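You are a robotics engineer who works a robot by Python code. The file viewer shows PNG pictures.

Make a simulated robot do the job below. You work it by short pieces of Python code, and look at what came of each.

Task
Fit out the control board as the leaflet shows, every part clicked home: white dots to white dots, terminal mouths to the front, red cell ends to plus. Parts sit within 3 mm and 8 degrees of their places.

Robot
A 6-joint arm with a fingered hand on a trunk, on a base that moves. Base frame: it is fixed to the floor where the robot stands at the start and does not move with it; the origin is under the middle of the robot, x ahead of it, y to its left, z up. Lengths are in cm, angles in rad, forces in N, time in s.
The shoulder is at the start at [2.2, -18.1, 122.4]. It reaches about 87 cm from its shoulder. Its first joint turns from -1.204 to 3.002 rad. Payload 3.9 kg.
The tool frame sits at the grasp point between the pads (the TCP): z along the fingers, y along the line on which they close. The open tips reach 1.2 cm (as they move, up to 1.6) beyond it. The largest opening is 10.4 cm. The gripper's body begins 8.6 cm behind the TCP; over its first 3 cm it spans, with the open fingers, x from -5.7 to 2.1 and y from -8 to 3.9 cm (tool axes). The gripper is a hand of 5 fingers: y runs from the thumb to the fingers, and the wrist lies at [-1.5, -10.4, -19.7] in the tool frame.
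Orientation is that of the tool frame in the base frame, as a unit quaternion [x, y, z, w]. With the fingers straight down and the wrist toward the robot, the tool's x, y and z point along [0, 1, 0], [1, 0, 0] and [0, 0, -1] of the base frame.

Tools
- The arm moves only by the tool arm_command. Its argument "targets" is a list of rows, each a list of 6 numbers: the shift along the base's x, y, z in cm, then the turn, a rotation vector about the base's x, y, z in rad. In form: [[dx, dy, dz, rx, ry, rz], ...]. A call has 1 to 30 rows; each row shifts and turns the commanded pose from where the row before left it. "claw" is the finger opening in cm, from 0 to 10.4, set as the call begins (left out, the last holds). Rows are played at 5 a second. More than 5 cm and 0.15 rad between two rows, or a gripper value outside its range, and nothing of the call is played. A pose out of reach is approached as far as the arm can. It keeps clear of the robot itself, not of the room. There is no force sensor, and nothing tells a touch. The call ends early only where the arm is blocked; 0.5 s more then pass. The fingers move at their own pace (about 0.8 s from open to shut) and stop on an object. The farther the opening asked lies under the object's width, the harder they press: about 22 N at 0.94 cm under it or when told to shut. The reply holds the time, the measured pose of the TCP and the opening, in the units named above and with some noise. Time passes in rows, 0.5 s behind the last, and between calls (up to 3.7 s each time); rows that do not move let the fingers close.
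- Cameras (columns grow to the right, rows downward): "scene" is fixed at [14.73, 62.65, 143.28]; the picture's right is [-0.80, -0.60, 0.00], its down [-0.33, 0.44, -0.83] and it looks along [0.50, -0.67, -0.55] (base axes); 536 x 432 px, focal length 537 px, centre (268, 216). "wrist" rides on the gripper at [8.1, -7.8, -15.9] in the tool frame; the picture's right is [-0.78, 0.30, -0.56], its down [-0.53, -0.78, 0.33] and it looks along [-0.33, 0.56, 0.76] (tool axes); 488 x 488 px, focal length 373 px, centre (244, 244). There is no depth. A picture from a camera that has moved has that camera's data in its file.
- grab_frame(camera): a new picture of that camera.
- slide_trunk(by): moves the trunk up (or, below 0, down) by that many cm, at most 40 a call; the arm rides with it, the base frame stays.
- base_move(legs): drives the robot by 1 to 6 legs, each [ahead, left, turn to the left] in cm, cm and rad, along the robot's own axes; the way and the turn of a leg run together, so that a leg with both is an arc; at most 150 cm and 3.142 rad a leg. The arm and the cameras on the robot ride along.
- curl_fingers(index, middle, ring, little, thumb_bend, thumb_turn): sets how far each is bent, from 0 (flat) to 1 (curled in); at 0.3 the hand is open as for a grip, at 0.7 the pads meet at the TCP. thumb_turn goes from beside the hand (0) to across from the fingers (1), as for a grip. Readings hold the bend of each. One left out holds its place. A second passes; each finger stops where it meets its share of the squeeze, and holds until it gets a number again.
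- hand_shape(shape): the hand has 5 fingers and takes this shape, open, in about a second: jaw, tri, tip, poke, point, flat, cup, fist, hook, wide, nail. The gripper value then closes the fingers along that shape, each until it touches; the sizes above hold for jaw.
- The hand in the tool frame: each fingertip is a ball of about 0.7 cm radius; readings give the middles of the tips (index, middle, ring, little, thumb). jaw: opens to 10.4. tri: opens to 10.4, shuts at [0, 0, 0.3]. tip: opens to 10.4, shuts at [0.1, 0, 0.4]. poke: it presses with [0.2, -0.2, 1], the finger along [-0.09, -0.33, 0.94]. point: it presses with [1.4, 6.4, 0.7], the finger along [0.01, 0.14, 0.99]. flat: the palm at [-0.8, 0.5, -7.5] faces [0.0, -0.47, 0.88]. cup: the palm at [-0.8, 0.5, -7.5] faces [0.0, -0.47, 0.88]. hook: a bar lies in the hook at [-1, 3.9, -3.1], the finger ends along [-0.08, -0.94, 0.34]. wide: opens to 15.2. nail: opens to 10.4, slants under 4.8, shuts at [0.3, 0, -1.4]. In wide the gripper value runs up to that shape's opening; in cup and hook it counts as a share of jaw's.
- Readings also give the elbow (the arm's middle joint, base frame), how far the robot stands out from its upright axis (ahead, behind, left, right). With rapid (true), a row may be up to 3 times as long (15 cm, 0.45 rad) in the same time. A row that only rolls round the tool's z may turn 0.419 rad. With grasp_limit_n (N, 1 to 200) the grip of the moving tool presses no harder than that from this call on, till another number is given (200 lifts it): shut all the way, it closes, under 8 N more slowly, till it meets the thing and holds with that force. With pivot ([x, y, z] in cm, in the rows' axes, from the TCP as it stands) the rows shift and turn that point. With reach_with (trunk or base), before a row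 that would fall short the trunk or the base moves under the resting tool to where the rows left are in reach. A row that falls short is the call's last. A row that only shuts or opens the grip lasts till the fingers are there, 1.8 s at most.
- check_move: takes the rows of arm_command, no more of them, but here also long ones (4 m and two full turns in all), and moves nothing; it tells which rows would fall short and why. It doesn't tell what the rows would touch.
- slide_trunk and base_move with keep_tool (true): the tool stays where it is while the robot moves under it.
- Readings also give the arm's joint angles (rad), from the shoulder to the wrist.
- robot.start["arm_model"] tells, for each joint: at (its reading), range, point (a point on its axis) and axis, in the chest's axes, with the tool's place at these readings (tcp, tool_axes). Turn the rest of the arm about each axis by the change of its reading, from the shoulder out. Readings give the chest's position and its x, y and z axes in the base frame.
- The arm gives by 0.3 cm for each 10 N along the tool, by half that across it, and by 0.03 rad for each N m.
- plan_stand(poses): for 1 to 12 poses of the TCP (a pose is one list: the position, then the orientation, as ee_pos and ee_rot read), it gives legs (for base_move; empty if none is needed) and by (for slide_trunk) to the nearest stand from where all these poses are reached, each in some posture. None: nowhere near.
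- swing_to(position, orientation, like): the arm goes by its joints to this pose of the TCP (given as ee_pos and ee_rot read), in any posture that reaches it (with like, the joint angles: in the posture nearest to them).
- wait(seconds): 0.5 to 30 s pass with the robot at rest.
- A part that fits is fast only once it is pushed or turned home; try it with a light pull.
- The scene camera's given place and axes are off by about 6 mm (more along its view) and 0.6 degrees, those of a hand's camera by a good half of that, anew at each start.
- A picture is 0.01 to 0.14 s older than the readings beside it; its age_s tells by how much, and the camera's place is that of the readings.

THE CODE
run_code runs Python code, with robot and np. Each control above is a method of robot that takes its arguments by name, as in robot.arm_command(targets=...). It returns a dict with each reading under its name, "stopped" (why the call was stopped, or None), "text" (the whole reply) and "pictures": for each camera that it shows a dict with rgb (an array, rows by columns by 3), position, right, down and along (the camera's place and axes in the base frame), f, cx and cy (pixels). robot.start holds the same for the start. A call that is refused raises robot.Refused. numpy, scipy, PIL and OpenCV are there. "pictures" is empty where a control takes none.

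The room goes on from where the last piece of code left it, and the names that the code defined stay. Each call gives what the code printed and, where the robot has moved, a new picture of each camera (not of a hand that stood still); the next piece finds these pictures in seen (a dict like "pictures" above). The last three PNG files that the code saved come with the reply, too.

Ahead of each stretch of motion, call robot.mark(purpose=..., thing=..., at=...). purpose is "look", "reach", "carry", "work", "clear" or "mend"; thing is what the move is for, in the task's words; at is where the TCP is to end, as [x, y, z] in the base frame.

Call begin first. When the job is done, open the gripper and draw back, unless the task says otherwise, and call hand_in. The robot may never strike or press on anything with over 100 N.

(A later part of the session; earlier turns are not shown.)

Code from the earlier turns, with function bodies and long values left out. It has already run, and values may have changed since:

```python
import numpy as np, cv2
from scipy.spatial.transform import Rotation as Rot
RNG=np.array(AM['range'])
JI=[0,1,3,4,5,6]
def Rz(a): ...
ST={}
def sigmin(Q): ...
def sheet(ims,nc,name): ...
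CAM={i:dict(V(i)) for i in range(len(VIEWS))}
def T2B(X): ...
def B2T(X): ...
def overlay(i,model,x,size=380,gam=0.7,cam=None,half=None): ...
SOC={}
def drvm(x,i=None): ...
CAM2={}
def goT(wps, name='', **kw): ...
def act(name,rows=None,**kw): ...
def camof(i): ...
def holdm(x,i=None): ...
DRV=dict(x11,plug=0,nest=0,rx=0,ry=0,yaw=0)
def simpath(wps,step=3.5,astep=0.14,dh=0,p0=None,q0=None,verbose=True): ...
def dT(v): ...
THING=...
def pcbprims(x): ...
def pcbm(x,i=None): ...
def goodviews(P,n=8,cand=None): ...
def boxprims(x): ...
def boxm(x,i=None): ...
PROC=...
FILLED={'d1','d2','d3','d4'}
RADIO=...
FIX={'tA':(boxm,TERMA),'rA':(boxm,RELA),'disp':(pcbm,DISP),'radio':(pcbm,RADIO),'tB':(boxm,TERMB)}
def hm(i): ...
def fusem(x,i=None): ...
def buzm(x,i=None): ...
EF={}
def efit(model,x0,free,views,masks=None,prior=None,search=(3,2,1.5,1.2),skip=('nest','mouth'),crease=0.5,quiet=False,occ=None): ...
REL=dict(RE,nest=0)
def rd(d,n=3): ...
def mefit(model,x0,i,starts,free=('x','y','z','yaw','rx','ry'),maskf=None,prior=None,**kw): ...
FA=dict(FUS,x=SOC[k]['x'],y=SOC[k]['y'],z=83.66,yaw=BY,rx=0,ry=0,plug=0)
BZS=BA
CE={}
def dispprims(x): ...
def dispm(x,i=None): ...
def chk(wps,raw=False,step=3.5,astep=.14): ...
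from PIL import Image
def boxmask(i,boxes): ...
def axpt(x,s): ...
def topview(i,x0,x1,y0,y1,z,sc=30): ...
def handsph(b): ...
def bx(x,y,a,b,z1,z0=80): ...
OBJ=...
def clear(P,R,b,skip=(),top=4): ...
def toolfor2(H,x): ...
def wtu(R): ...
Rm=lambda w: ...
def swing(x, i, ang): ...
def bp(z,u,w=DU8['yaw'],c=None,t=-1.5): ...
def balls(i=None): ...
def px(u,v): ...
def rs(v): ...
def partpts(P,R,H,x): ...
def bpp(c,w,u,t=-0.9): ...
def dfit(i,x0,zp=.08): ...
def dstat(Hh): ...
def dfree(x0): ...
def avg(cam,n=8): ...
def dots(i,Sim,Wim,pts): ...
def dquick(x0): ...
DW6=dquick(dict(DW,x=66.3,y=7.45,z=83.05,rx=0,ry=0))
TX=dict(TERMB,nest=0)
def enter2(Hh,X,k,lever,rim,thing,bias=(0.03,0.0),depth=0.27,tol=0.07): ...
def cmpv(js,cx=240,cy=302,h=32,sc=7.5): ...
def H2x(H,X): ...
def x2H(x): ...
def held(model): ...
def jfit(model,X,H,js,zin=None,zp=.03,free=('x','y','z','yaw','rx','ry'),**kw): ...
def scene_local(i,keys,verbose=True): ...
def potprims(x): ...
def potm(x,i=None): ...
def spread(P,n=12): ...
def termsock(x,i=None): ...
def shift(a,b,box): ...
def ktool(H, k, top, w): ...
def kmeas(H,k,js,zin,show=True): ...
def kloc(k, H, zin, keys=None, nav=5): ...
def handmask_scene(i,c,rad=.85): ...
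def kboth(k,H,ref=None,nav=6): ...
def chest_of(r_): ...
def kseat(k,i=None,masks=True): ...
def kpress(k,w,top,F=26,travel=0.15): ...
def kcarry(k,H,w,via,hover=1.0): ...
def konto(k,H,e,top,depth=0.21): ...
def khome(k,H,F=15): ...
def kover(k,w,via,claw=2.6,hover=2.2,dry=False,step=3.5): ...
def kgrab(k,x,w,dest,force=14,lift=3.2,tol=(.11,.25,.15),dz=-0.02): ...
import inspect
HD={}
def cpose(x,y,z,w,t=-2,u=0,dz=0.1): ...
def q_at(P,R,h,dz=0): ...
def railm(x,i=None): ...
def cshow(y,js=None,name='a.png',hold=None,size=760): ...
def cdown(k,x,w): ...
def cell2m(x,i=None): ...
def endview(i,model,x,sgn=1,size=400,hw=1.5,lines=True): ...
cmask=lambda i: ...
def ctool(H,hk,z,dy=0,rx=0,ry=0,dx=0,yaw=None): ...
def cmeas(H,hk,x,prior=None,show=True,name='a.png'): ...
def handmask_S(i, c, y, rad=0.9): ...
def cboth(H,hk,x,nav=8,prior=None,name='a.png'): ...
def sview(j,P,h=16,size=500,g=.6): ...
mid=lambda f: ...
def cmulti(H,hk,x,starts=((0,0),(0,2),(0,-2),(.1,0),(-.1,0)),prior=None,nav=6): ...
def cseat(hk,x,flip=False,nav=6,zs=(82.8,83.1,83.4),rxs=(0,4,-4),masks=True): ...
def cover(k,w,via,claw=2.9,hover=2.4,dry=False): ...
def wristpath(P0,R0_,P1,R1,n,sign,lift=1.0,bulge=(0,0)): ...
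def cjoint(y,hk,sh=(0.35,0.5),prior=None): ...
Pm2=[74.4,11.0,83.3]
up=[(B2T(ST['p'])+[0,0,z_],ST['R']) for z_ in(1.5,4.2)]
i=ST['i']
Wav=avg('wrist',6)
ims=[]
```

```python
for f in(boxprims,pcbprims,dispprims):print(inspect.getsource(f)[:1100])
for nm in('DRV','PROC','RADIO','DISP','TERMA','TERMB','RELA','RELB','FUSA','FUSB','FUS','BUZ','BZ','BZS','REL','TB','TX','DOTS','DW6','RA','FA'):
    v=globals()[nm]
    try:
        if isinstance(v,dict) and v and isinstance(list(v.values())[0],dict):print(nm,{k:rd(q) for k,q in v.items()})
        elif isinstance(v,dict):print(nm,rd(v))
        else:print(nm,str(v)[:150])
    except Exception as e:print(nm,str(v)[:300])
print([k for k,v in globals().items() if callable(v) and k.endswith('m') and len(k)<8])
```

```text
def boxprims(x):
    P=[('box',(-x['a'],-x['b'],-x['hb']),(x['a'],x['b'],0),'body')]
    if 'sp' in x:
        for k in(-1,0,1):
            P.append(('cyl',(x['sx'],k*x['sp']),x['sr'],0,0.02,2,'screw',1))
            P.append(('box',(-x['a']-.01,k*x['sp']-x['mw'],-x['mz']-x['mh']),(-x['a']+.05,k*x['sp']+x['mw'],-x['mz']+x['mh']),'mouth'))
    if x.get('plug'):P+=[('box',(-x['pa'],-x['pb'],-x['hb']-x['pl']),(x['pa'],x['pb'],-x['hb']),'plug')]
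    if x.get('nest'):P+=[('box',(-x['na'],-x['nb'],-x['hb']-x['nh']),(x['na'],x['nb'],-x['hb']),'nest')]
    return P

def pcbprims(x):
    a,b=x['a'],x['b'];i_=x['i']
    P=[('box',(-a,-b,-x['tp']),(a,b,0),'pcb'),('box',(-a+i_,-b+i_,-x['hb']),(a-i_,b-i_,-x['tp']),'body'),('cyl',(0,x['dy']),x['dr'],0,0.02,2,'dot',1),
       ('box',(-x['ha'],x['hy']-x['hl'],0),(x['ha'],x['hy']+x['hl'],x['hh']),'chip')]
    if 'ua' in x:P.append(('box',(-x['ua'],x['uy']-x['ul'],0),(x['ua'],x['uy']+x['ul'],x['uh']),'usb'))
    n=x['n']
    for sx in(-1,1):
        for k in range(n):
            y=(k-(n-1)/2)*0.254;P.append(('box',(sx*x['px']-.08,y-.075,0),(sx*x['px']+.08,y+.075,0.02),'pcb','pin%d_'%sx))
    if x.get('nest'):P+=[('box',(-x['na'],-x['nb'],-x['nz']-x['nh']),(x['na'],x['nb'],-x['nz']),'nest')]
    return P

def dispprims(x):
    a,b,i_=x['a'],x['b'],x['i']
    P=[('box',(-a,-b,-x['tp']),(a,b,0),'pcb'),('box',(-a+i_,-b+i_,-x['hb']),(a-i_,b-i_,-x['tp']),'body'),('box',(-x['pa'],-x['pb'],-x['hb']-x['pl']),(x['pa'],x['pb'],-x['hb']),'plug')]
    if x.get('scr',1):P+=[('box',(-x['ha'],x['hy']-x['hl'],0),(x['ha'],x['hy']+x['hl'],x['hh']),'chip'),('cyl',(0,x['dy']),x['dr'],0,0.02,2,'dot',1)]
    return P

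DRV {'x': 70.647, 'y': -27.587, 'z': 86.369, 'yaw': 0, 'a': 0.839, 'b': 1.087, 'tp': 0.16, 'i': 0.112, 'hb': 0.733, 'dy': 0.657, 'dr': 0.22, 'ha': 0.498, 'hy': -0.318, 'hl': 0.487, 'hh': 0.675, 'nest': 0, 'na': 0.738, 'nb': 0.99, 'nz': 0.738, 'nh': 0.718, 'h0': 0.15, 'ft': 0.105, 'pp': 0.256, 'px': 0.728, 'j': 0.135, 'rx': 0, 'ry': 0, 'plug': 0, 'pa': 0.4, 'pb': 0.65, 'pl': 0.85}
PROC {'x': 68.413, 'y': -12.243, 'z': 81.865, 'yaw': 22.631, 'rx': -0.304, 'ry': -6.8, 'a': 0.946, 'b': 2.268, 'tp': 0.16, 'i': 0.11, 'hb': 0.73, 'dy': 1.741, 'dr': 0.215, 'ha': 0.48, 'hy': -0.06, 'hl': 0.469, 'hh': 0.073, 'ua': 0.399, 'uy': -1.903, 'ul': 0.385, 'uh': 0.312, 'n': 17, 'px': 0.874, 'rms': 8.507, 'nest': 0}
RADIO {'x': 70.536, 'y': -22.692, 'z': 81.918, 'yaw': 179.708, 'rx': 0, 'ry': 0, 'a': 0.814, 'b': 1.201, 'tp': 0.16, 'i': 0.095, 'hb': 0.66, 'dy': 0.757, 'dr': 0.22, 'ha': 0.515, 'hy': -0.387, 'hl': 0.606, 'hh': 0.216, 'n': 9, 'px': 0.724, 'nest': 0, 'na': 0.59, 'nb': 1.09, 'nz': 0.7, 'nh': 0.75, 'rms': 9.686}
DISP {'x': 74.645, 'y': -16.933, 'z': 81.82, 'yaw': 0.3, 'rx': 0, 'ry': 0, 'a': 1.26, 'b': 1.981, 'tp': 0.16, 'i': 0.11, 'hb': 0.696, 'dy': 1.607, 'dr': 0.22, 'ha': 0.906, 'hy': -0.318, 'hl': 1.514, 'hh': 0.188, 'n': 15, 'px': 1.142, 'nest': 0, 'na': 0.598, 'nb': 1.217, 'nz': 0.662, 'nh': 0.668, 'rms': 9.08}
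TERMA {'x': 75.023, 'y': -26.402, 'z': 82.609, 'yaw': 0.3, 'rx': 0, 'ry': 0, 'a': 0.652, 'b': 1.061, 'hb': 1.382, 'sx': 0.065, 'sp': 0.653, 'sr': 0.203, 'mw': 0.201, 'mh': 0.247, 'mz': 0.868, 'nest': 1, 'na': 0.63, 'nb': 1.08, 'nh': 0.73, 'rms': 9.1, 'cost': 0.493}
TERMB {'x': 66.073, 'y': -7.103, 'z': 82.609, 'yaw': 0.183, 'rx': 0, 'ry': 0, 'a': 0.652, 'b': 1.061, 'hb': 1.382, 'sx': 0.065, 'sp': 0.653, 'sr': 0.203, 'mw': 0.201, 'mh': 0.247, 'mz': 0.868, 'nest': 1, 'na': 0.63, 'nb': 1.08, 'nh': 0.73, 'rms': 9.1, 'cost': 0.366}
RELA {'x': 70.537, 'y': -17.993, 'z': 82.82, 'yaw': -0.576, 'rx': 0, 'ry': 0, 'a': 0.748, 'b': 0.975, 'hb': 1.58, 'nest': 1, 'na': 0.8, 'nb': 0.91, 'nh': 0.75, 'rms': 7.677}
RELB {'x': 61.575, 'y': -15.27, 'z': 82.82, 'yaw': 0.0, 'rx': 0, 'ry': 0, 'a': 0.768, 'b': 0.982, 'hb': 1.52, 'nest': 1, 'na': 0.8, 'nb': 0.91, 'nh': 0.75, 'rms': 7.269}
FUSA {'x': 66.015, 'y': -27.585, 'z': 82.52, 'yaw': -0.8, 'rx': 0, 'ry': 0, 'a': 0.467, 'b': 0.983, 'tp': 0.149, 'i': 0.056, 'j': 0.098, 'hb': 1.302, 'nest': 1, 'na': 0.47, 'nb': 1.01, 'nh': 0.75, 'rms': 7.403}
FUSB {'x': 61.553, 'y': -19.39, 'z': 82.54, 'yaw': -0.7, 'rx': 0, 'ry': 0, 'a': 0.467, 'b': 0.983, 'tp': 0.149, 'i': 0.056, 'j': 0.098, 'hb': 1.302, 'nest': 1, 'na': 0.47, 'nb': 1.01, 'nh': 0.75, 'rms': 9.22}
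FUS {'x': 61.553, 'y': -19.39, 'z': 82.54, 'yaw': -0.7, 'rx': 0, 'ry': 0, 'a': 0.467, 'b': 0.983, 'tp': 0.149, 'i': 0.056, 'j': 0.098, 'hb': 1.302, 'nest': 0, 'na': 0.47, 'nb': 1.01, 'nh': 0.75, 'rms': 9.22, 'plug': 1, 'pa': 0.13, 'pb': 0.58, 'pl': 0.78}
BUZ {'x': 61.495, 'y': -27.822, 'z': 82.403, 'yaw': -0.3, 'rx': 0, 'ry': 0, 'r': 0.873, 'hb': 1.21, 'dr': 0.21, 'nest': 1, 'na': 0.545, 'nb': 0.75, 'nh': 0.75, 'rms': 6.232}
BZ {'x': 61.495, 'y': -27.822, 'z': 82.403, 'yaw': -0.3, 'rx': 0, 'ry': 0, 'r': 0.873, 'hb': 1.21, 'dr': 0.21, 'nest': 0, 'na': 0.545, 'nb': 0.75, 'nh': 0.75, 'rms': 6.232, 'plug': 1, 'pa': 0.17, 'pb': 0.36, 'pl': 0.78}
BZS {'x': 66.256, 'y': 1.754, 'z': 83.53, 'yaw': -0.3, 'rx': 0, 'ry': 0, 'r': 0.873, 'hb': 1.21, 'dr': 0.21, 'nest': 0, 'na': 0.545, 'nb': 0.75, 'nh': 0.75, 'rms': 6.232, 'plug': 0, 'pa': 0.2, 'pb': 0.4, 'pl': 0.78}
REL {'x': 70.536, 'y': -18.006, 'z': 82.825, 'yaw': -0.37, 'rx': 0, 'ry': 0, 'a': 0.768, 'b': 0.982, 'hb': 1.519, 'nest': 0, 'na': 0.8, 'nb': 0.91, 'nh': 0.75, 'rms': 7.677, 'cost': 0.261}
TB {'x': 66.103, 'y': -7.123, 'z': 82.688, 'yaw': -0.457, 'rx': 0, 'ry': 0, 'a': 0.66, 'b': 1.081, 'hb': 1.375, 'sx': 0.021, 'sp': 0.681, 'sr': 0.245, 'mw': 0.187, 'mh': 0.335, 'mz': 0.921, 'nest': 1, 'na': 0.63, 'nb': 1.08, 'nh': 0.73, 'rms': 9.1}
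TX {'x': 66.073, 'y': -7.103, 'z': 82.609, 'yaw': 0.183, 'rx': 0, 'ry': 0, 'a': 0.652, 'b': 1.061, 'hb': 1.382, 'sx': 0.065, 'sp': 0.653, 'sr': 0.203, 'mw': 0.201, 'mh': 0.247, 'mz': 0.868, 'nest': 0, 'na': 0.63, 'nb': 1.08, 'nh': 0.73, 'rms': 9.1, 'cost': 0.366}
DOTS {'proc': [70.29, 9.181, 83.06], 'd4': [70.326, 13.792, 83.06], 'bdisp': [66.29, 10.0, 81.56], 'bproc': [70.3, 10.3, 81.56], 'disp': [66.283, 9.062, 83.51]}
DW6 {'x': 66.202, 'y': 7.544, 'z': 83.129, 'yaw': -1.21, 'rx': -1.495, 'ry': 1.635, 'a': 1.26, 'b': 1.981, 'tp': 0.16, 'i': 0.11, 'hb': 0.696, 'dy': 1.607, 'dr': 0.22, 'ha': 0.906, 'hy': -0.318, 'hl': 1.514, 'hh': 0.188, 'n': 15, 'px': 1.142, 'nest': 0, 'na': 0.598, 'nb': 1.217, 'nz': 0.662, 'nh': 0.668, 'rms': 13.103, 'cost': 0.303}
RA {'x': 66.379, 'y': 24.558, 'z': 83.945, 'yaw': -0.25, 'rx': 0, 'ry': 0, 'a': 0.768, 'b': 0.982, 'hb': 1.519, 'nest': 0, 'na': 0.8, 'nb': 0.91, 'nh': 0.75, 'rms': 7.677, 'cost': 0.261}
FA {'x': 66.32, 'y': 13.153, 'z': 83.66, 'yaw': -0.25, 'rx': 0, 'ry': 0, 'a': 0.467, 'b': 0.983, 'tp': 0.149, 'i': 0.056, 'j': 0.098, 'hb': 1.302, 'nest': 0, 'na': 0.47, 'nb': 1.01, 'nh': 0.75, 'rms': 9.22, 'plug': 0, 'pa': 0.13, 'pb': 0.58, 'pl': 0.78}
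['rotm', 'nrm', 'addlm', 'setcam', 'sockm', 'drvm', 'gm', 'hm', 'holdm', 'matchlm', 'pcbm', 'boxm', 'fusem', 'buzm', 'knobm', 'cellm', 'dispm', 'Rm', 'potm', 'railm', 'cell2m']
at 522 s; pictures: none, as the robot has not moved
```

```python
PARTS={}
for k in('d1','d2','d3','d4'):PARTS[k]=(drvm,dict(DRV,nest=0),83.055)
PARTS['proc']=(pcbm,dict(PROC,nest=0),83.055);PARTS['radio']=(pcbm,dict(RADIO,nest=0),83.045);PARTS['disp']=(dispm,dict(DW6),83.045)
for k in('r1','r2'):PARTS[k]=(boxm,dict(REL),83.945)
for k in('f1','f2'):PARTS[k]=(fusem,dict(FA),83.65)
PARTS['buzz']=(buzm,dict(BZS),83.525)
for k in('t1','t2'):PARTS[k]=(boxm,dict(TX),83.73)
recent=[260,262,265,269,271,274,275,281,283,285,290,291,297,298,300,302,303];FINAL={};ims=[]
for k,(mod,x_,z0) in PARTS.items():
    x_=dict(x_,x=SOC[k]['x'],y=SOC[k]['y'],z=z0,yaw=-.3,rx=0,ry=0);P_c=[x_['x'],x_['y'],z0]
    V_=goodviews(P_c,20,cand=recent);best=None
    if not V_:print(k,'no view');continue
    for dz_ in(0,.2,.4):
        t_=efit(mod,dict(x_,z=z0+dz_),['x','y','z','yaw','rx','ry'],V_,masks={j:hm(j)|cmask(j) for j in V_},prior={'x':.02,'y':.02,'z':.3,'yaw':2,'rx':2,'ry':2},search=(2,1.5,1.2,1),quiet=True,skip=('nest','mouth','plug'))
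        if best is None or t_['cost']<best['cost']-.01:best=t_
    FINAL[k]=best;print('%-5s dx %.2f dy %.2f dz %.2f yaw %.1f rx %.1f ry %.1f cost %.2f'%(k,best['x']-x_['x'],best['y']-x_['y'],best['z']-z0,best['yaw'],best['rx'],best['ry'],best['cost']),V_)
    j=V_[0];d=np.linalg.norm(CAM[j]['position']-T2B(P_c));a=np.ascontiguousarray(overlay(j,mod,x_,380,.6,cam=CAM[j],half=int((3.0 if k in('proc','disp') else 2.2)*373/d)));cv2.putText(a,'%s %d'%(k,j),(5,20),0,.7,(255,255,0),2);ims.append(a)
sheet(ims,4,'a.png')
```

```text
d1    dx 0.01 dy 0.02 dz 0.04 yaw -0.4 rx -3.3 ry -0.9 cost 0.30 [290, 283, 285, 281, 291, 274, 271, 269, 275]
d2    dx 0.01 dy 0.02 dz 0.04 yaw 0.2 rx -2.1 ry -1.1 cost 0.25 [290, 283, 285, 281, 291, 274, 271, 269, 275]
d3 no view
d4    dx 0.00 dy 0.01 dz 0.04 yaw 0.5 rx 0.3 ry -1.4 cost 0.24 [290, 285, 283, 281, 291]
proc  dx -0.02 dy 0.07 dz 0.35 yaw -0.3 rx 0.3 ry 0.4 cost 0.32 [298, 297, 303, 290, 285, 262, 283, 291, 281, 260, 265]
radio dx -0.02 dy -0.03 dz 0.11 yaw 0.8 rx -0.6 ry 4.7 cost 0.34 [302, 300, 298, 297, 303, 274, 271, 269, 275]
Traceback (most recent call last):
  File "code458", line 14, in <module>
    t_=efit(mod,dict(x_,z=z0+dz_),['x','y','z','yaw','rx','ry'],V_,masks={j:hm(j)|cmask(j) for j in V_},prior={'x':.02,'y':.02,'z':.3,'yaw':2,'rx':2,'ry':2},search=(2,1.5,1.2,1),quiet=True,skip=('nest','mouth','plug'))
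  File "code192", line 49, in efit
    c=camof(j);pos,R,prims=model(x,j);o=(c['position']-pos)@R;E=edge_list(prims,o);idx=[];tt=[]
                           ~~~~~^^^^^
  File "code279", line 6, in dispm
    def dispm(x,i=None):return (*opose(x),dispprims(x))
                                          ~~~~~~~~~^^^
  File "code279", line 3, in dispprims
    P=[('box',(-a,-b,-x['tp']),(a,b,0),'pcb'),('box',(-a+i_,-b+i_,-x['hb']),(a-i_,b-i_,-x['tp']),'body'),('box',(-x['pa'],-x['pb'],-x['hb']-x['pl']),(x['pa'],x['pb'],-x['hb']),'plug')]
                                                                                                                  ~^^^^^^
KeyError: 'pa'
at 522 s; pictures: none, as the robot has not moved
```

```python
PARTS['disp']=(dispm,dict(DW6,pa=.4,pb=1.0,pl=.01),83.045)
mod,x_,z0=PARTS['proc'];x_=dict(x_,x=SOC['proc']['x'],y=SOC['proc']['y'],z=z0,yaw=-.3,rx=0,ry=0);ims=[]
for dz_ in(0,.2,.4):
    V_=[298,297,303,290,291,281,260]
    t_=efit(mod,dict(x_,z=z0+dz_),['x','y','z','yaw','rx','ry'],V_,masks={j:hm(j)|cmask(j) for j in V_},prior={'x':.02,'y':.02,'z':.3,'yaw':2,'rx':2,'ry':2},search=(2,1.5,1.2,1),skip=('nest','mouth','plug'))
for j in(298,303,291,281,260,275):
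    d=np.linalg.norm(CAM[j]['position']-T2B([x_['x'],x_['y'],z0]));a=np.ascontiguousarray(overlay(j,mod,x_,520,.6,cam=CAM[j],half=int(3.0*373/d)));cv2.putText(a,str(j),(5,20),0,.7,(255,255,0),2);ims.append(a)
sheet(ims,3,'a.png')
```

```text
E: x=70.318(0.00) y=7.422(0.00) z=83.062(0.00) yaw=-0.479(0.10) rx=1.030(0.11) ry=0.709(0.26) cost 0.35 n 1349
  E: x=70.316(0.00) y=7.422(0.00) z=83.063(0.00) yaw=-0.403(0.10) rx=1.014(0.11) ry=0.613(0.26) cost 0.34 n 1335
  E: x=70.267(0.00) y=7.456(0.00) z=83.398(0.00) yaw=0.091(0.11) rx=1.786(0.16) ry=-1.488(0.33) cost 0.36 n 989
at 522 s; pictures: a.png
```

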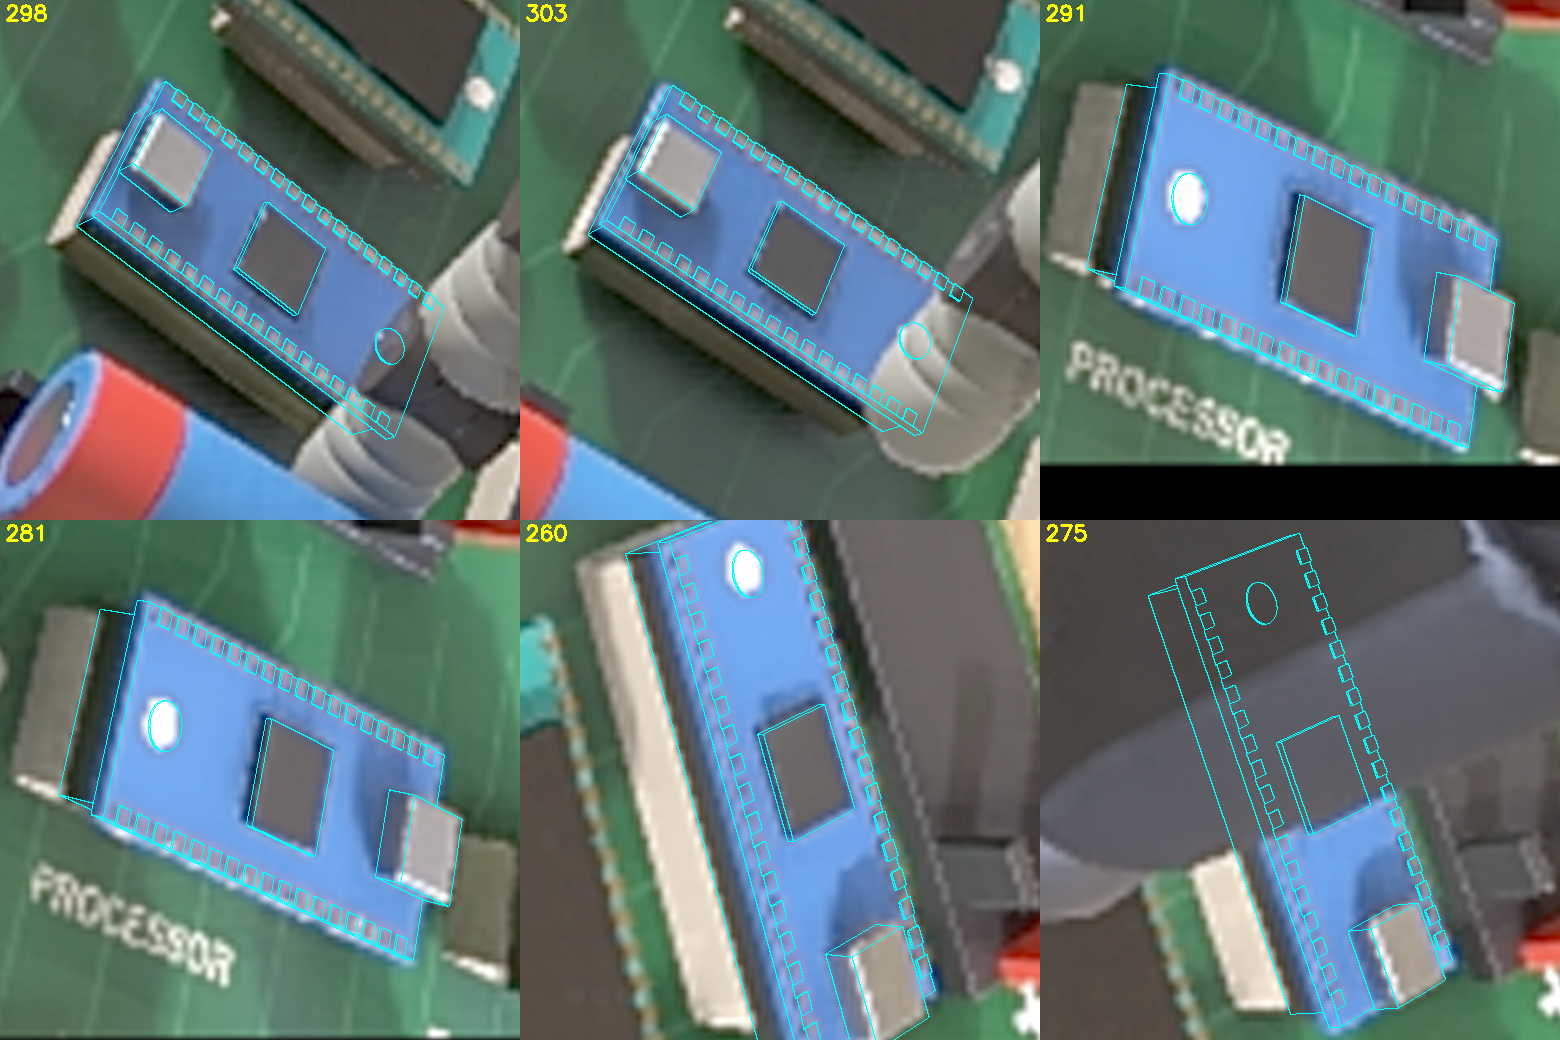

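```python
ims=[]
for k,(mod,x_,z0) in PARTS.items():
    x_=dict(x_,x=SOC[k]['x'],y=SOC[k]['y'],z=z0,yaw=-.3,rx=0,ry=0);P_c=[x_['x'],x_['y'],z0]
    V_=goodviews(P_c,20,cand=recent) or [281,283,285,290,291];out=[]
    for dz_ in(0,.2,.4):
        t_=efit(mod,dict(x_,z=z0+dz_),['x','y','z','yaw','rx','ry'],V_,masks={j:cmask(j)|(hm(j) if k!='d3' else 0) for j in V_},prior={'x':.02,'y':.02,'z':.3,'yaw':2,'rx':2,'ry':2},search=(2,1.5,1.2,1),quiet=True,skip=('nest','mouth','plug'))
        out.append((sum((ob[5]**2).sum() for ob in EF['ob']),t_))
    best=max(out,key=lambda a:a[0]/(a[1]['cost']+.3))[1];FINAL[k]=best
    print('%-5s dx %.2f dy %.2f dz %.2f yaw %.1f rx %.1f ry %.1f cost %.2f'%(k,best['x']-x_['x'],best['y']-x_['y'],best['z']-z0,best['yaw'],best['rx'],best['ry'],best['cost']),[(int(n),round(float(t['z']-z0),2)) for n,t in out],V_)
    if k=='proc':continue
    for j in([V_[0]] if k[0]=='d' and k!='disp' or k in('r1','r2','f1','f2') else [V_[0],V_[-1]]):
        d=np.linalg.norm(CAM[j]['position']-T2B(P_c));a=np.ascontiguousarray(overlay(j,mod,x_,330,.6,cam=CAM[j],half=int((2.8 if k in('proc','disp') else 2.2)*373/d)));cv2.putText(a,'%s %d'%(k,j),(5,20),0,.7,(255,255,0),2);ims.append(a)
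sheet(ims,5,'a.png')
```

```text
d1    dx 0.01 dy 0.02 dz 0.04 yaw -0.4 rx -3.3 ry -0.9 cost 0.30 [(1711, 0.04), (1707, 0.04), (1495, 0.3)] [290, 283, 285, 281, 291, 274, 271, 269, 275]
d2    dx 0.01 dy 0.02 dz 0.04 yaw 0.2 rx -2.1 ry -1.1 cost 0.25 [(1584, 0.04), (1585, 0.04), (1398, 0.39)] [290, 283, 285, 281, 291, 274, 271, 269, 275]
d3    dx 0.01 dy -0.00 dz -0.00 yaw -0.1 rx -0.4 ry -0.9 cost 0.23 [(796, -0.0), (747, 0.01), (562, 0.33)] [281, 283, 285, 290, 291]
d4    dx 0.00 dy 0.01 dz 0.04 yaw 0.5 rx 0.3 ry -1.4 cost 0.24 [(895, 0.04), (895, 0.04), (744, 0.47)] [290, 285, 283, 281, 291]
proc  dx 0.03 dy -0.02 dz -0.00 yaw -0.3 rx 1.0 ry 0.4 cost 0.36 [(1758, -0.0), (1792, -0.0), (1250, 0.35)] [298, 297, 303, 290, 285, 262, 283, 291, 281, 260, 265]
radio dx -0.02 dy -0.01 dz 0.00 yaw 0.5 rx -1.2 ry -2.6 cost 0.37 [(1162, 0.0), (970, 0.11), (722, 0.28)] [302, 300, 298, 297, 303, 274, 271, 269, 275]
disp  dx 0.06 dy 0.04 dz -0.03 yaw 0.5 rx -0.8 ry 1.4 cost 0.34 [(1272, -0.03), (930, 0.17), (688, 0.42)] [302, 300, 260, 298, 297, 303]
r1    dx -0.03 dy -0.03 dz -0.02 yaw -0.7 rx 2.3 ry -3.8 cost 0.24 [(1094, -0.02), (1094, -0.02), (693, 0.49)] [290, 283, 285, 281, 291, 262, 265, 274, 260, 271, 269, 275]
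r2    dx -0.07 dy 0.00 dz 0.01 yaw -1.0 rx 0.7 ry -4.1 cost 0.20 [(769, 0.01), (768, 0.01), (888, 0.01)] [290, 283, 285, 281, 291, 274, 271, 269, 275]
f1    dx 0.03 dy -0.00 dz 0.03 yaw 1.4 rx 3.1 ry 0.3 cost 0.17 [(274, 0.03), (274, 0.03), (159, 0.44)] [281, 283, 285, 290, 291]
f2    dx 0.00 dy 0.00 dz -0.04 yaw -1.1 rx 0.0 ry -0.4 cost 0.12 [(7, -0.04), (5, 0.21), (3, 0.41)] [281, 283, 285, 290, 291]
buzz  dx 0.01 dy 0.03 dz -0.03 yaw -0.4 rx 0.2 ry -0.6 cost 0.23 [(255, -0.03), (255, -0.03), (119, 0.36)] [302, 300, 298, 297, 303]
t1    dx -0.01 dy -0.01 dz -0.03 yaw -0.3 rx 0.3 ry -2.9 cost 0.33 [(1045, -0.03), (788, 0.2), (470, 0.3)] [274, 271, 269, 275, 302, 300, 298, 297, 303]
t2    dx 0.04 dy 0.01 dz 0.04 yaw -3.1 rx 1.3 ry -3.1 cost 0.32 [(552, 0.04), (552, 0.04), (284, 0.38)] [302, 300, 298, 297, 303]
at 522 s; pictures: a.png
```

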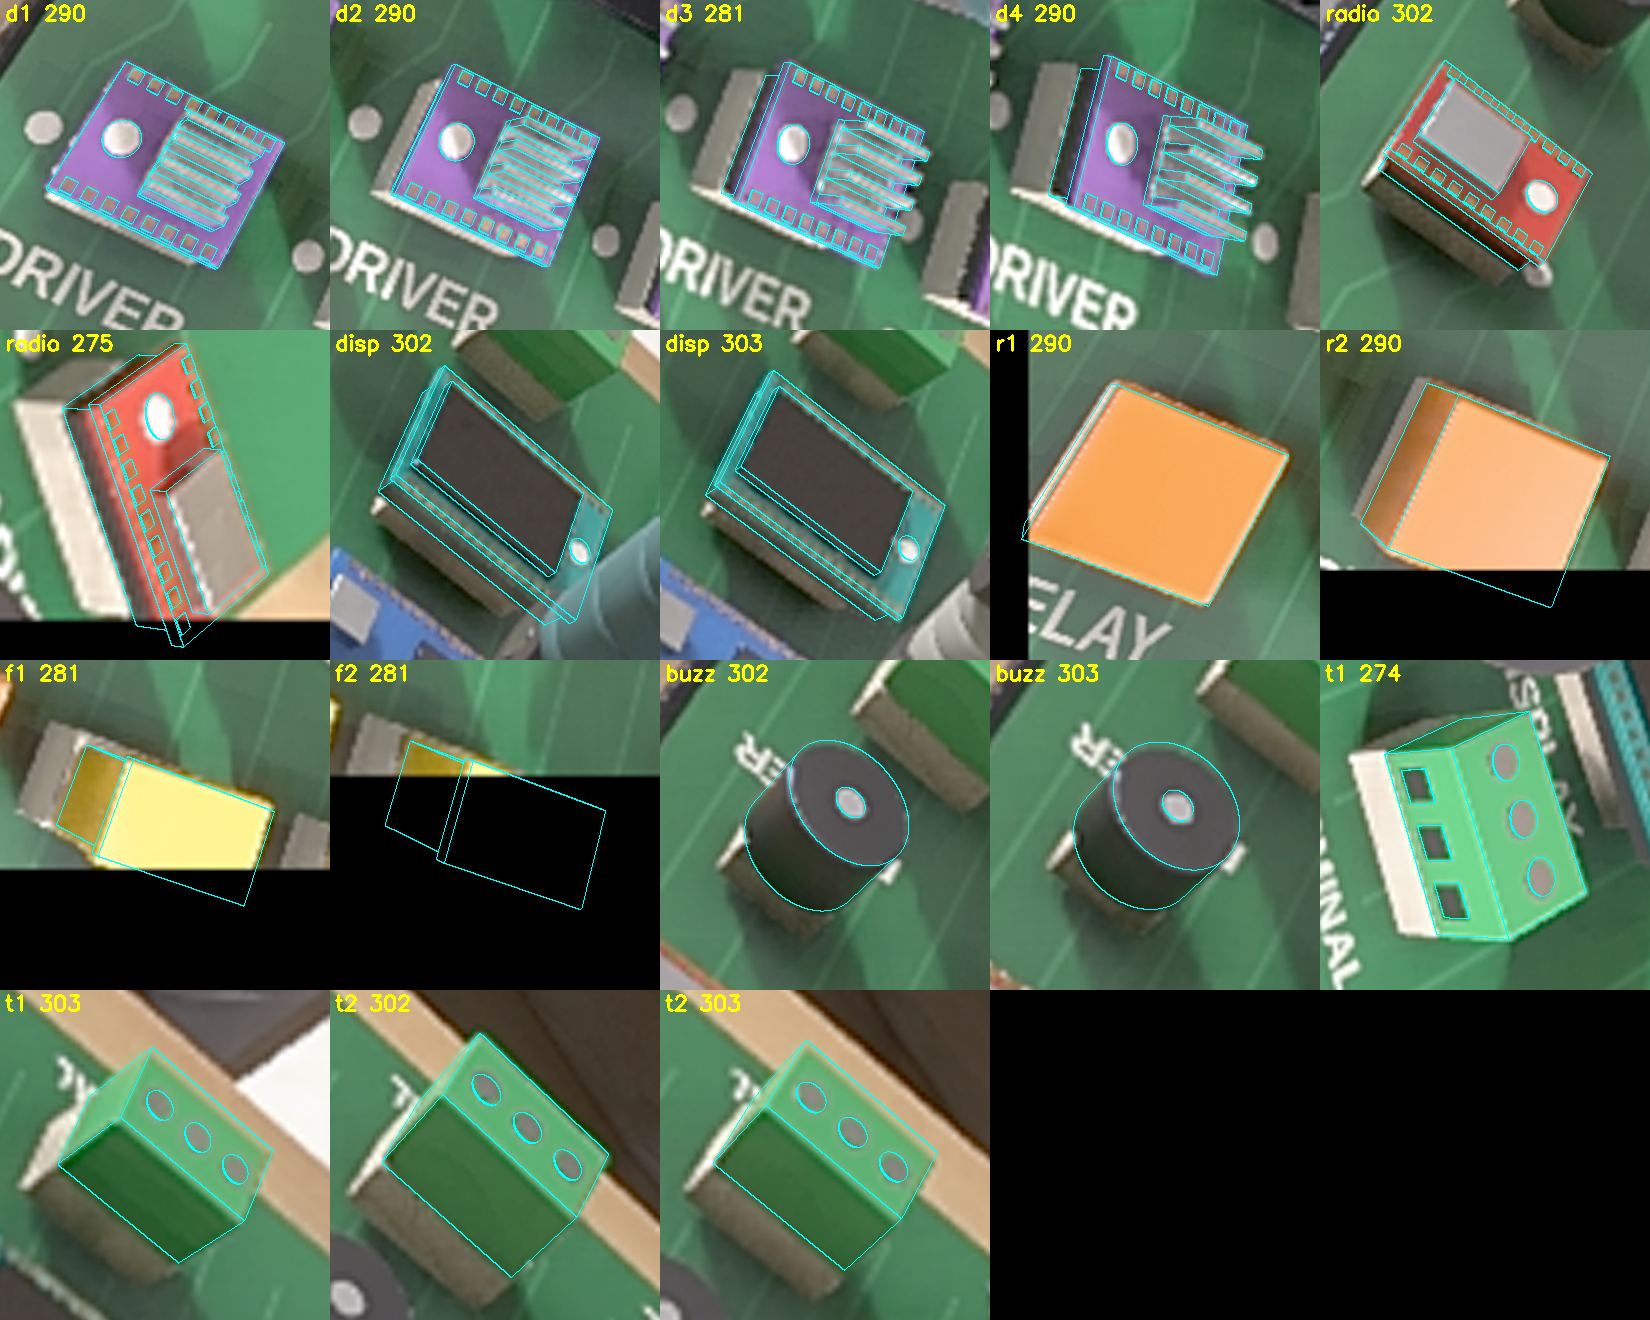

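```python
ims=[]
for k,V_ in(('f1',[261,264,265,269,270,275]),('f2',[269,270,271,274,275])):
    mod,x_,z0=PARTS[k];x_=dict(x_,x=SOC[k]['x'],y=SOC[k]['y'],z=z0,yaw=-.3,rx=0,ry=0)
    for dz_ in(0,.2):
        t_=efit(mod,dict(x_,z=z0+dz_),['x','y','z','yaw','rx','ry'],V_,masks={j:cmask(j) for j in V_},prior={'x':.02,'y':.02,'z':.3,'yaw':2,'rx':1,'ry':1},search=(2,1.5,1.2,1),skip=('nest','mouth','plug'))
    for j in(V_[2],V_[-1]):ims.append(overlay(j,mod,x_,400,.6,cam=CAM[j],half=38))
sheet(ims,4,'a.png')
P0_=B2T(ST['p']);R_a=ST['R']
for dP,dw in(([-6,-2,10],-25),([-8,-3,10],-40),([-8,0,8],-40),([-10,-4,10],-50)):
    wps=[(P0_+np.array(dP)*[f_**1.5,f_**1.5,f_],Rz(np.radians(dw*f_**1.3))@R_a) for f_ in(.33,.67,1)];print(dP,dw);Q_=simpath(wps);print(chk(wps))
```

```text
E: x=66.324(0.02) y=16.974(0.01) z=83.714(0.02) yaw=1.147(0.91) rx=0.276(0.73) ry=-0.469(0.44) cost 0.26 n 154
  E: x=66.323(0.02) y=16.974(0.01) z=83.715(0.02) yaw=1.159(0.91) rx=0.274(0.73) ry=-0.465(0.44) cost 0.26 n 154
  E: x=66.321(0.02) y=13.160(0.02) z=83.669(0.03) yaw=-1.004(1.03) rx=0.603(0.79) ry=-1.624(0.54) cost 0.21 n 74
  E: x=66.320(0.02) y=13.160(0.02) z=83.670(0.03) yaw=-0.994(1.03) rx=0.601(0.79) ry=-1.613(0.54) cost 0.22 n 74
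[-6, -2, 10] -25
IK fail at [71.195  6.671 93.675] [-0.739  1.649  1.491  2.362 -1.058 -2.227]
(5, "would fall short: row 3, 4, 5 (row 3: the arm can't take that pose from this posture; short by 2.9 cm and 0.105 rad; no clear posture reaches the last pose from")
[-8, -3, 10] -40
IK fail at [70.811  6.392 92.848] [-0.782  1.654  1.481  2.429 -0.99  -2.212]
(6, "would fall short: row 2, 3, 4, 5, 6 (row 2: the arm can't take that pose from this posture; short by 0.4 cm and 0.017 rad; no clear posture reaches the last pos")
[-8, 0, 8] -40
IK fail at [70.811  7.753 91.687] [-0.998  1.831  1.4    2.777 -0.941 -2.438]
(6, "would fall short: row 3, 4, 5, 6 (row 3: the arm can't take that pose from this posture; short by 1.8 cm and 0.122 rad; no clear posture reaches the last pose f")
[-10, -4, 10] -50
IK fail at [71.337  6.511 91.49 ] [-1.009  1.815  1.372  2.758 -0.976 -2.481]
(8, "would fall short: row 3, 4, 5, 6, 7, 8 (row 3: the arm can't take that pose from this posture; short by 1.8 cm and 0.105 rad; no clear posture reaches the last ")
at 522 s; pictures: scene, wrist, a.png
```

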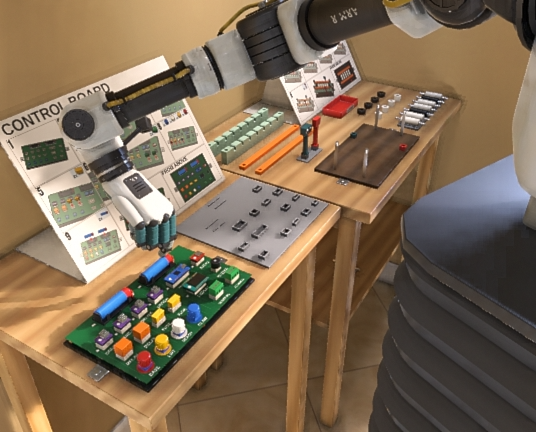

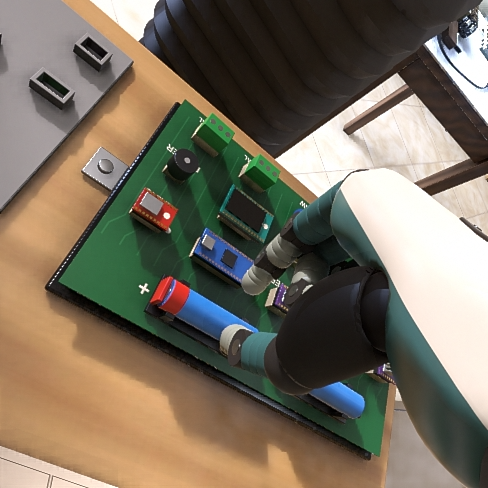

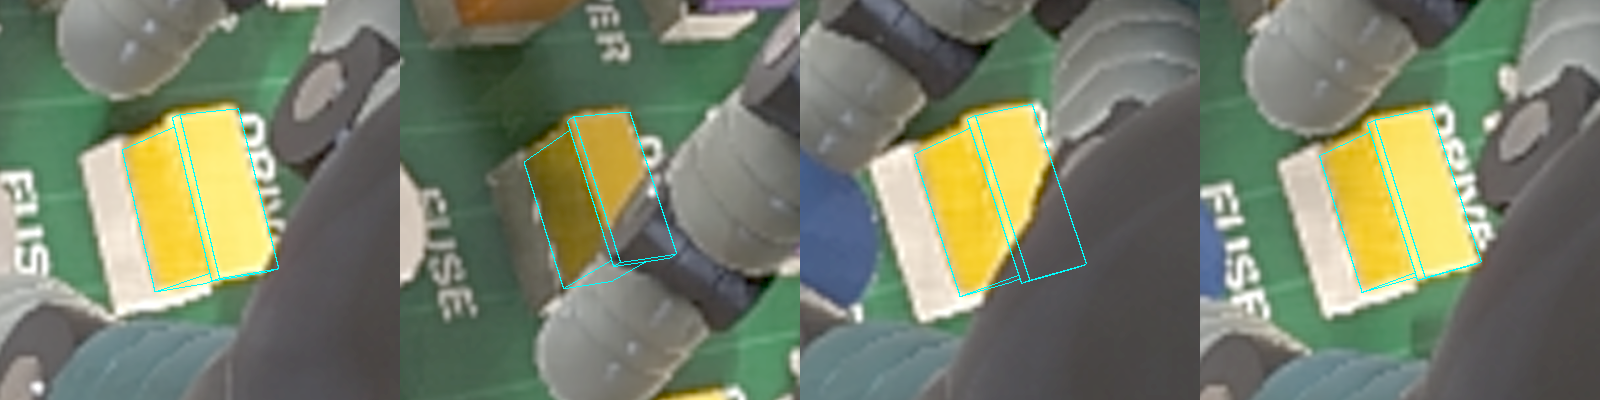

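```python
import io,contextlib
res=[]
for dx in(0,-4,-8,-12):
  for dy in(-6,0,6,12):
    for dz in(8,12):
      for dw in(0,-30,-60):
        for tl in(0,-15):
            Rt=lambda f_:Rz(np.radians(dw*f_))@R_a@Rot.from_rotvec([np.radians(tl*f_),0,0]).as_matrix()
            wps=[(P0_+np.array([dx,dy,dz])*[f_**1.3,f_**1.3,f_],Rt(f_)) for f_ in(.33,.67,1)]
            with contextlib.redirect_stdout(io.StringIO()):Q_=simpath(wps,verbose=False)
            if Q_ is None:continue
            mg=np.minimum(Q_-RNG[:,0],RNG[:,1]-Q_)[:,JI].min();sg=sigmin(Q_).min()
            if mg>.08 and sg>.11:res.append((dx,dy,dz,dw,tl,round(float(mg),2),round(float(sg),2),round(float(np.abs(Q_[-1]-Q_[0]).max()),2)))
print(len(res));print(sorted(res)[:60])
```

```text
18
[(-12, 6, 8, 0, -15, 0.34, 0.12, 0.49), (-12, 12, 8, 0, -15, 0.19, 0.16, 0.47), (-12, 12, 8, 0, 0, 0.37, 0.12, 0.6), (-12, 12, 12, 0, -15, 0.25, 0.16, 0.5), (-8, 6, 8, 0, -15, 0.23, 0.16, 0.33), (-8, 12, 8, -30, -15, 0.35, 0.13, 0.6), (-8, 12, 8, 0, 0, 0.36, 0.15, 0.49), (-4, 0, 8, 0, -15, 0.19, 0.13, 0.37), (-4, 12, 8, -30, -15, 0.33, 0.16, 0.54), (-4, 12, 8, 0, 0, 0.19, 0.16, 0.39), (-4, 12, 12, -30, -15, 0.34, 0.13, 0.59), (-4, 12, 12, 0, 0, 0.22, 0.14, 0.44), (0, 6, 8, -30, -15, 0.3, 0.14, 0.43), (0, 6, 8, 0, 0, 0.26, 0.15, 0.19), (0, 12, 8, -30, -15, 0.24, 0.15, 0.49), (0, 12, 8, -30, 0, 0.37, 0.15, 0.67), (0, 12, 12, -30, -15, 0.27, 0.15, 0.56), (0, 12, 12, -30, 0, 0.37, 0.11, 0.69)]
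at 522 s; pictures: none, as the robot has not moved
```

```python
Rt=lambda f_:R_a@Rot.from_rotvec([np.radians(-15*f_),0,0]).as_matrix()
wps=[(P0_+np.array([-12,12,12])*[f_**1.3,f_**1.3,f_],Rt(f_)) for f_ in(.33,.67,1)]
print([clear(p_,R_c,4.5,top=2) for p_,R_c in wps]);c_=chk(wps);print(c_)
if 'every row' in c_[1]:
    robot.mark(purpose='clear',thing='control board',at=T2B(wps[-1][0]).tolist())
    r=goT(wps,'draw back',claw=8.0,extra=1);print(r['stopped'],r['width'],r['stands out'])
    S_=avg('scene',8);S_=np.clip(S_+.5,0,255).astype(np.uint8)
    a=cv2.resize(S_[225:400,55:265],None,fx=5,fy=5,interpolation=cv2.INTER_CUBIC);Image.fromarray(a).save('a.png')
    b=cv2.resize(camof('S')['rgb'] if 'rgb' in camof('S') else robot.start['pictures']['scene']['rgb'],None,fx=1.5,fy=1.5,interpolation=cv2.INTER_CUBIC);sheet([b,cv2.resize(S_,None,fx=1.5,fy=1.5,interpolation=cv2.INTER_CUBIC)],2,'b.png')
```

```text
[[(6.04, 'cB', 'thumbT'), (6.38, 'f2', 'indexT')], [(9.0, 'mat', 'indexT'), (9.59, 'drv', 'thumbT')], [(9.0, 'mat', 'indexT'), (12.94, 'r2', 'thumbT')]]
(7, 'every row is in reach')
  loc [0, 1, 0, 0] med 0.07 out 0 [ 0.125 -0.109 -0.054] [-1.5 -1.7 -0.2]
draw back #304 t 524.4 T-tcp [62.585 19.814 99.23 ] err [ 0.395 -0.124  1.019] rot [ 18.23  -3.49 178.74] w 8.06 idx [-0.02  4.67  0.47] th [-0.03 -4.84  0.21] stop None
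None 8.06 [38.2, 31.3, 28.6, 59.2]
at 524 s; pictures: scene, wrist, a.png, b.png
```

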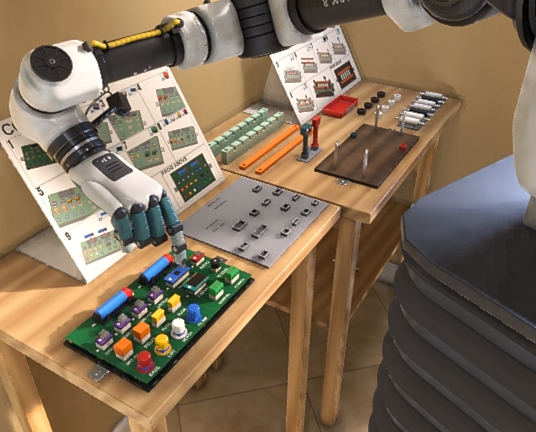

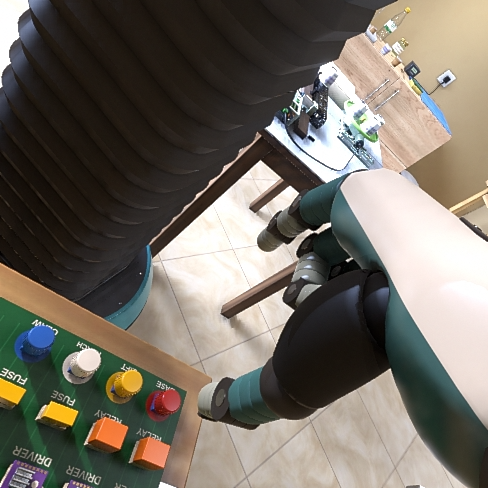

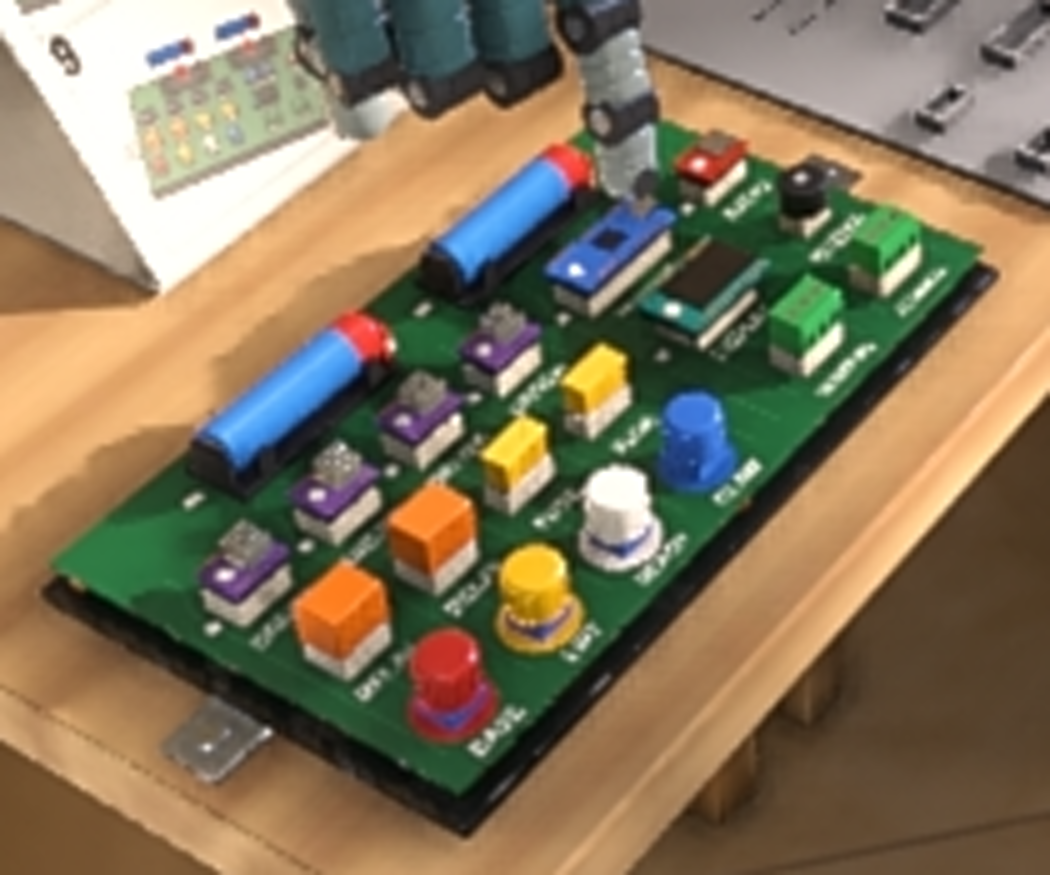

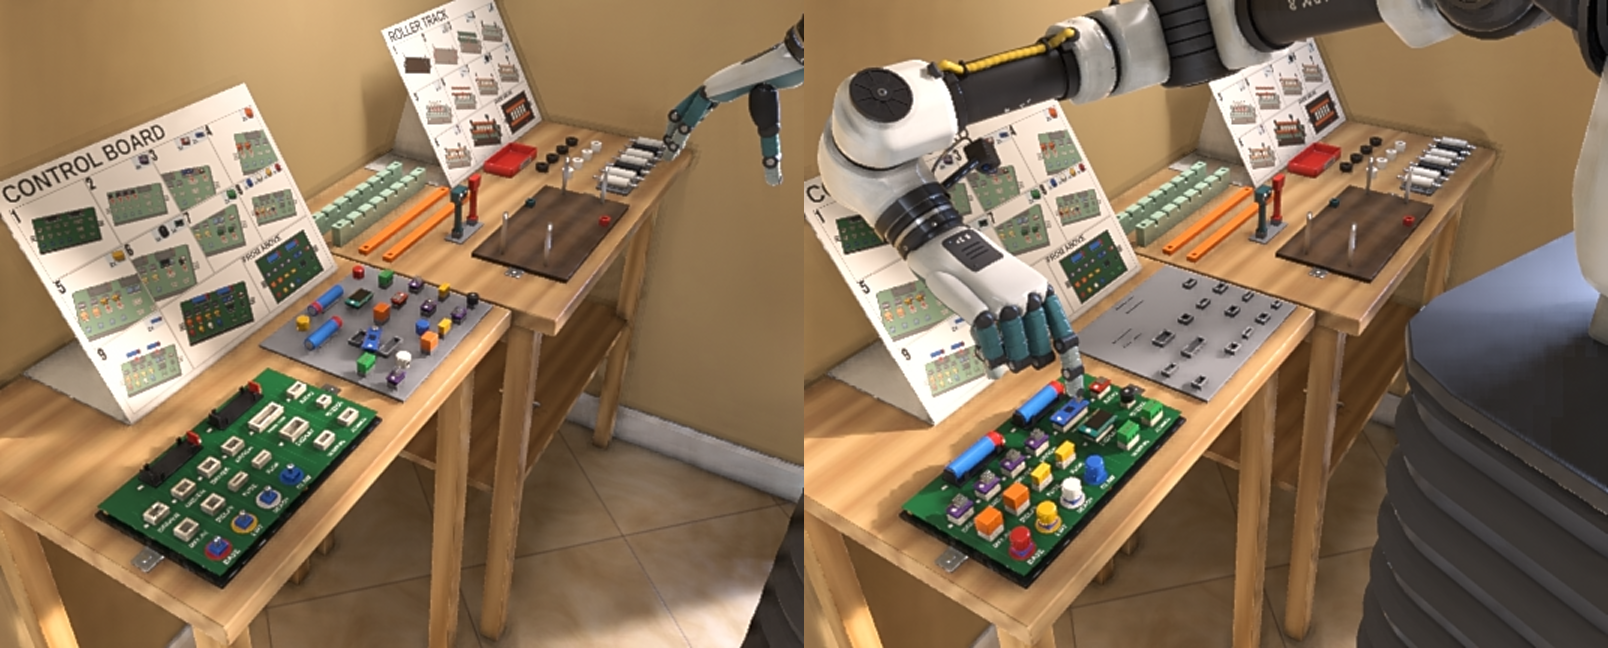

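Request:
hand_in()

```text
Handed in.
```

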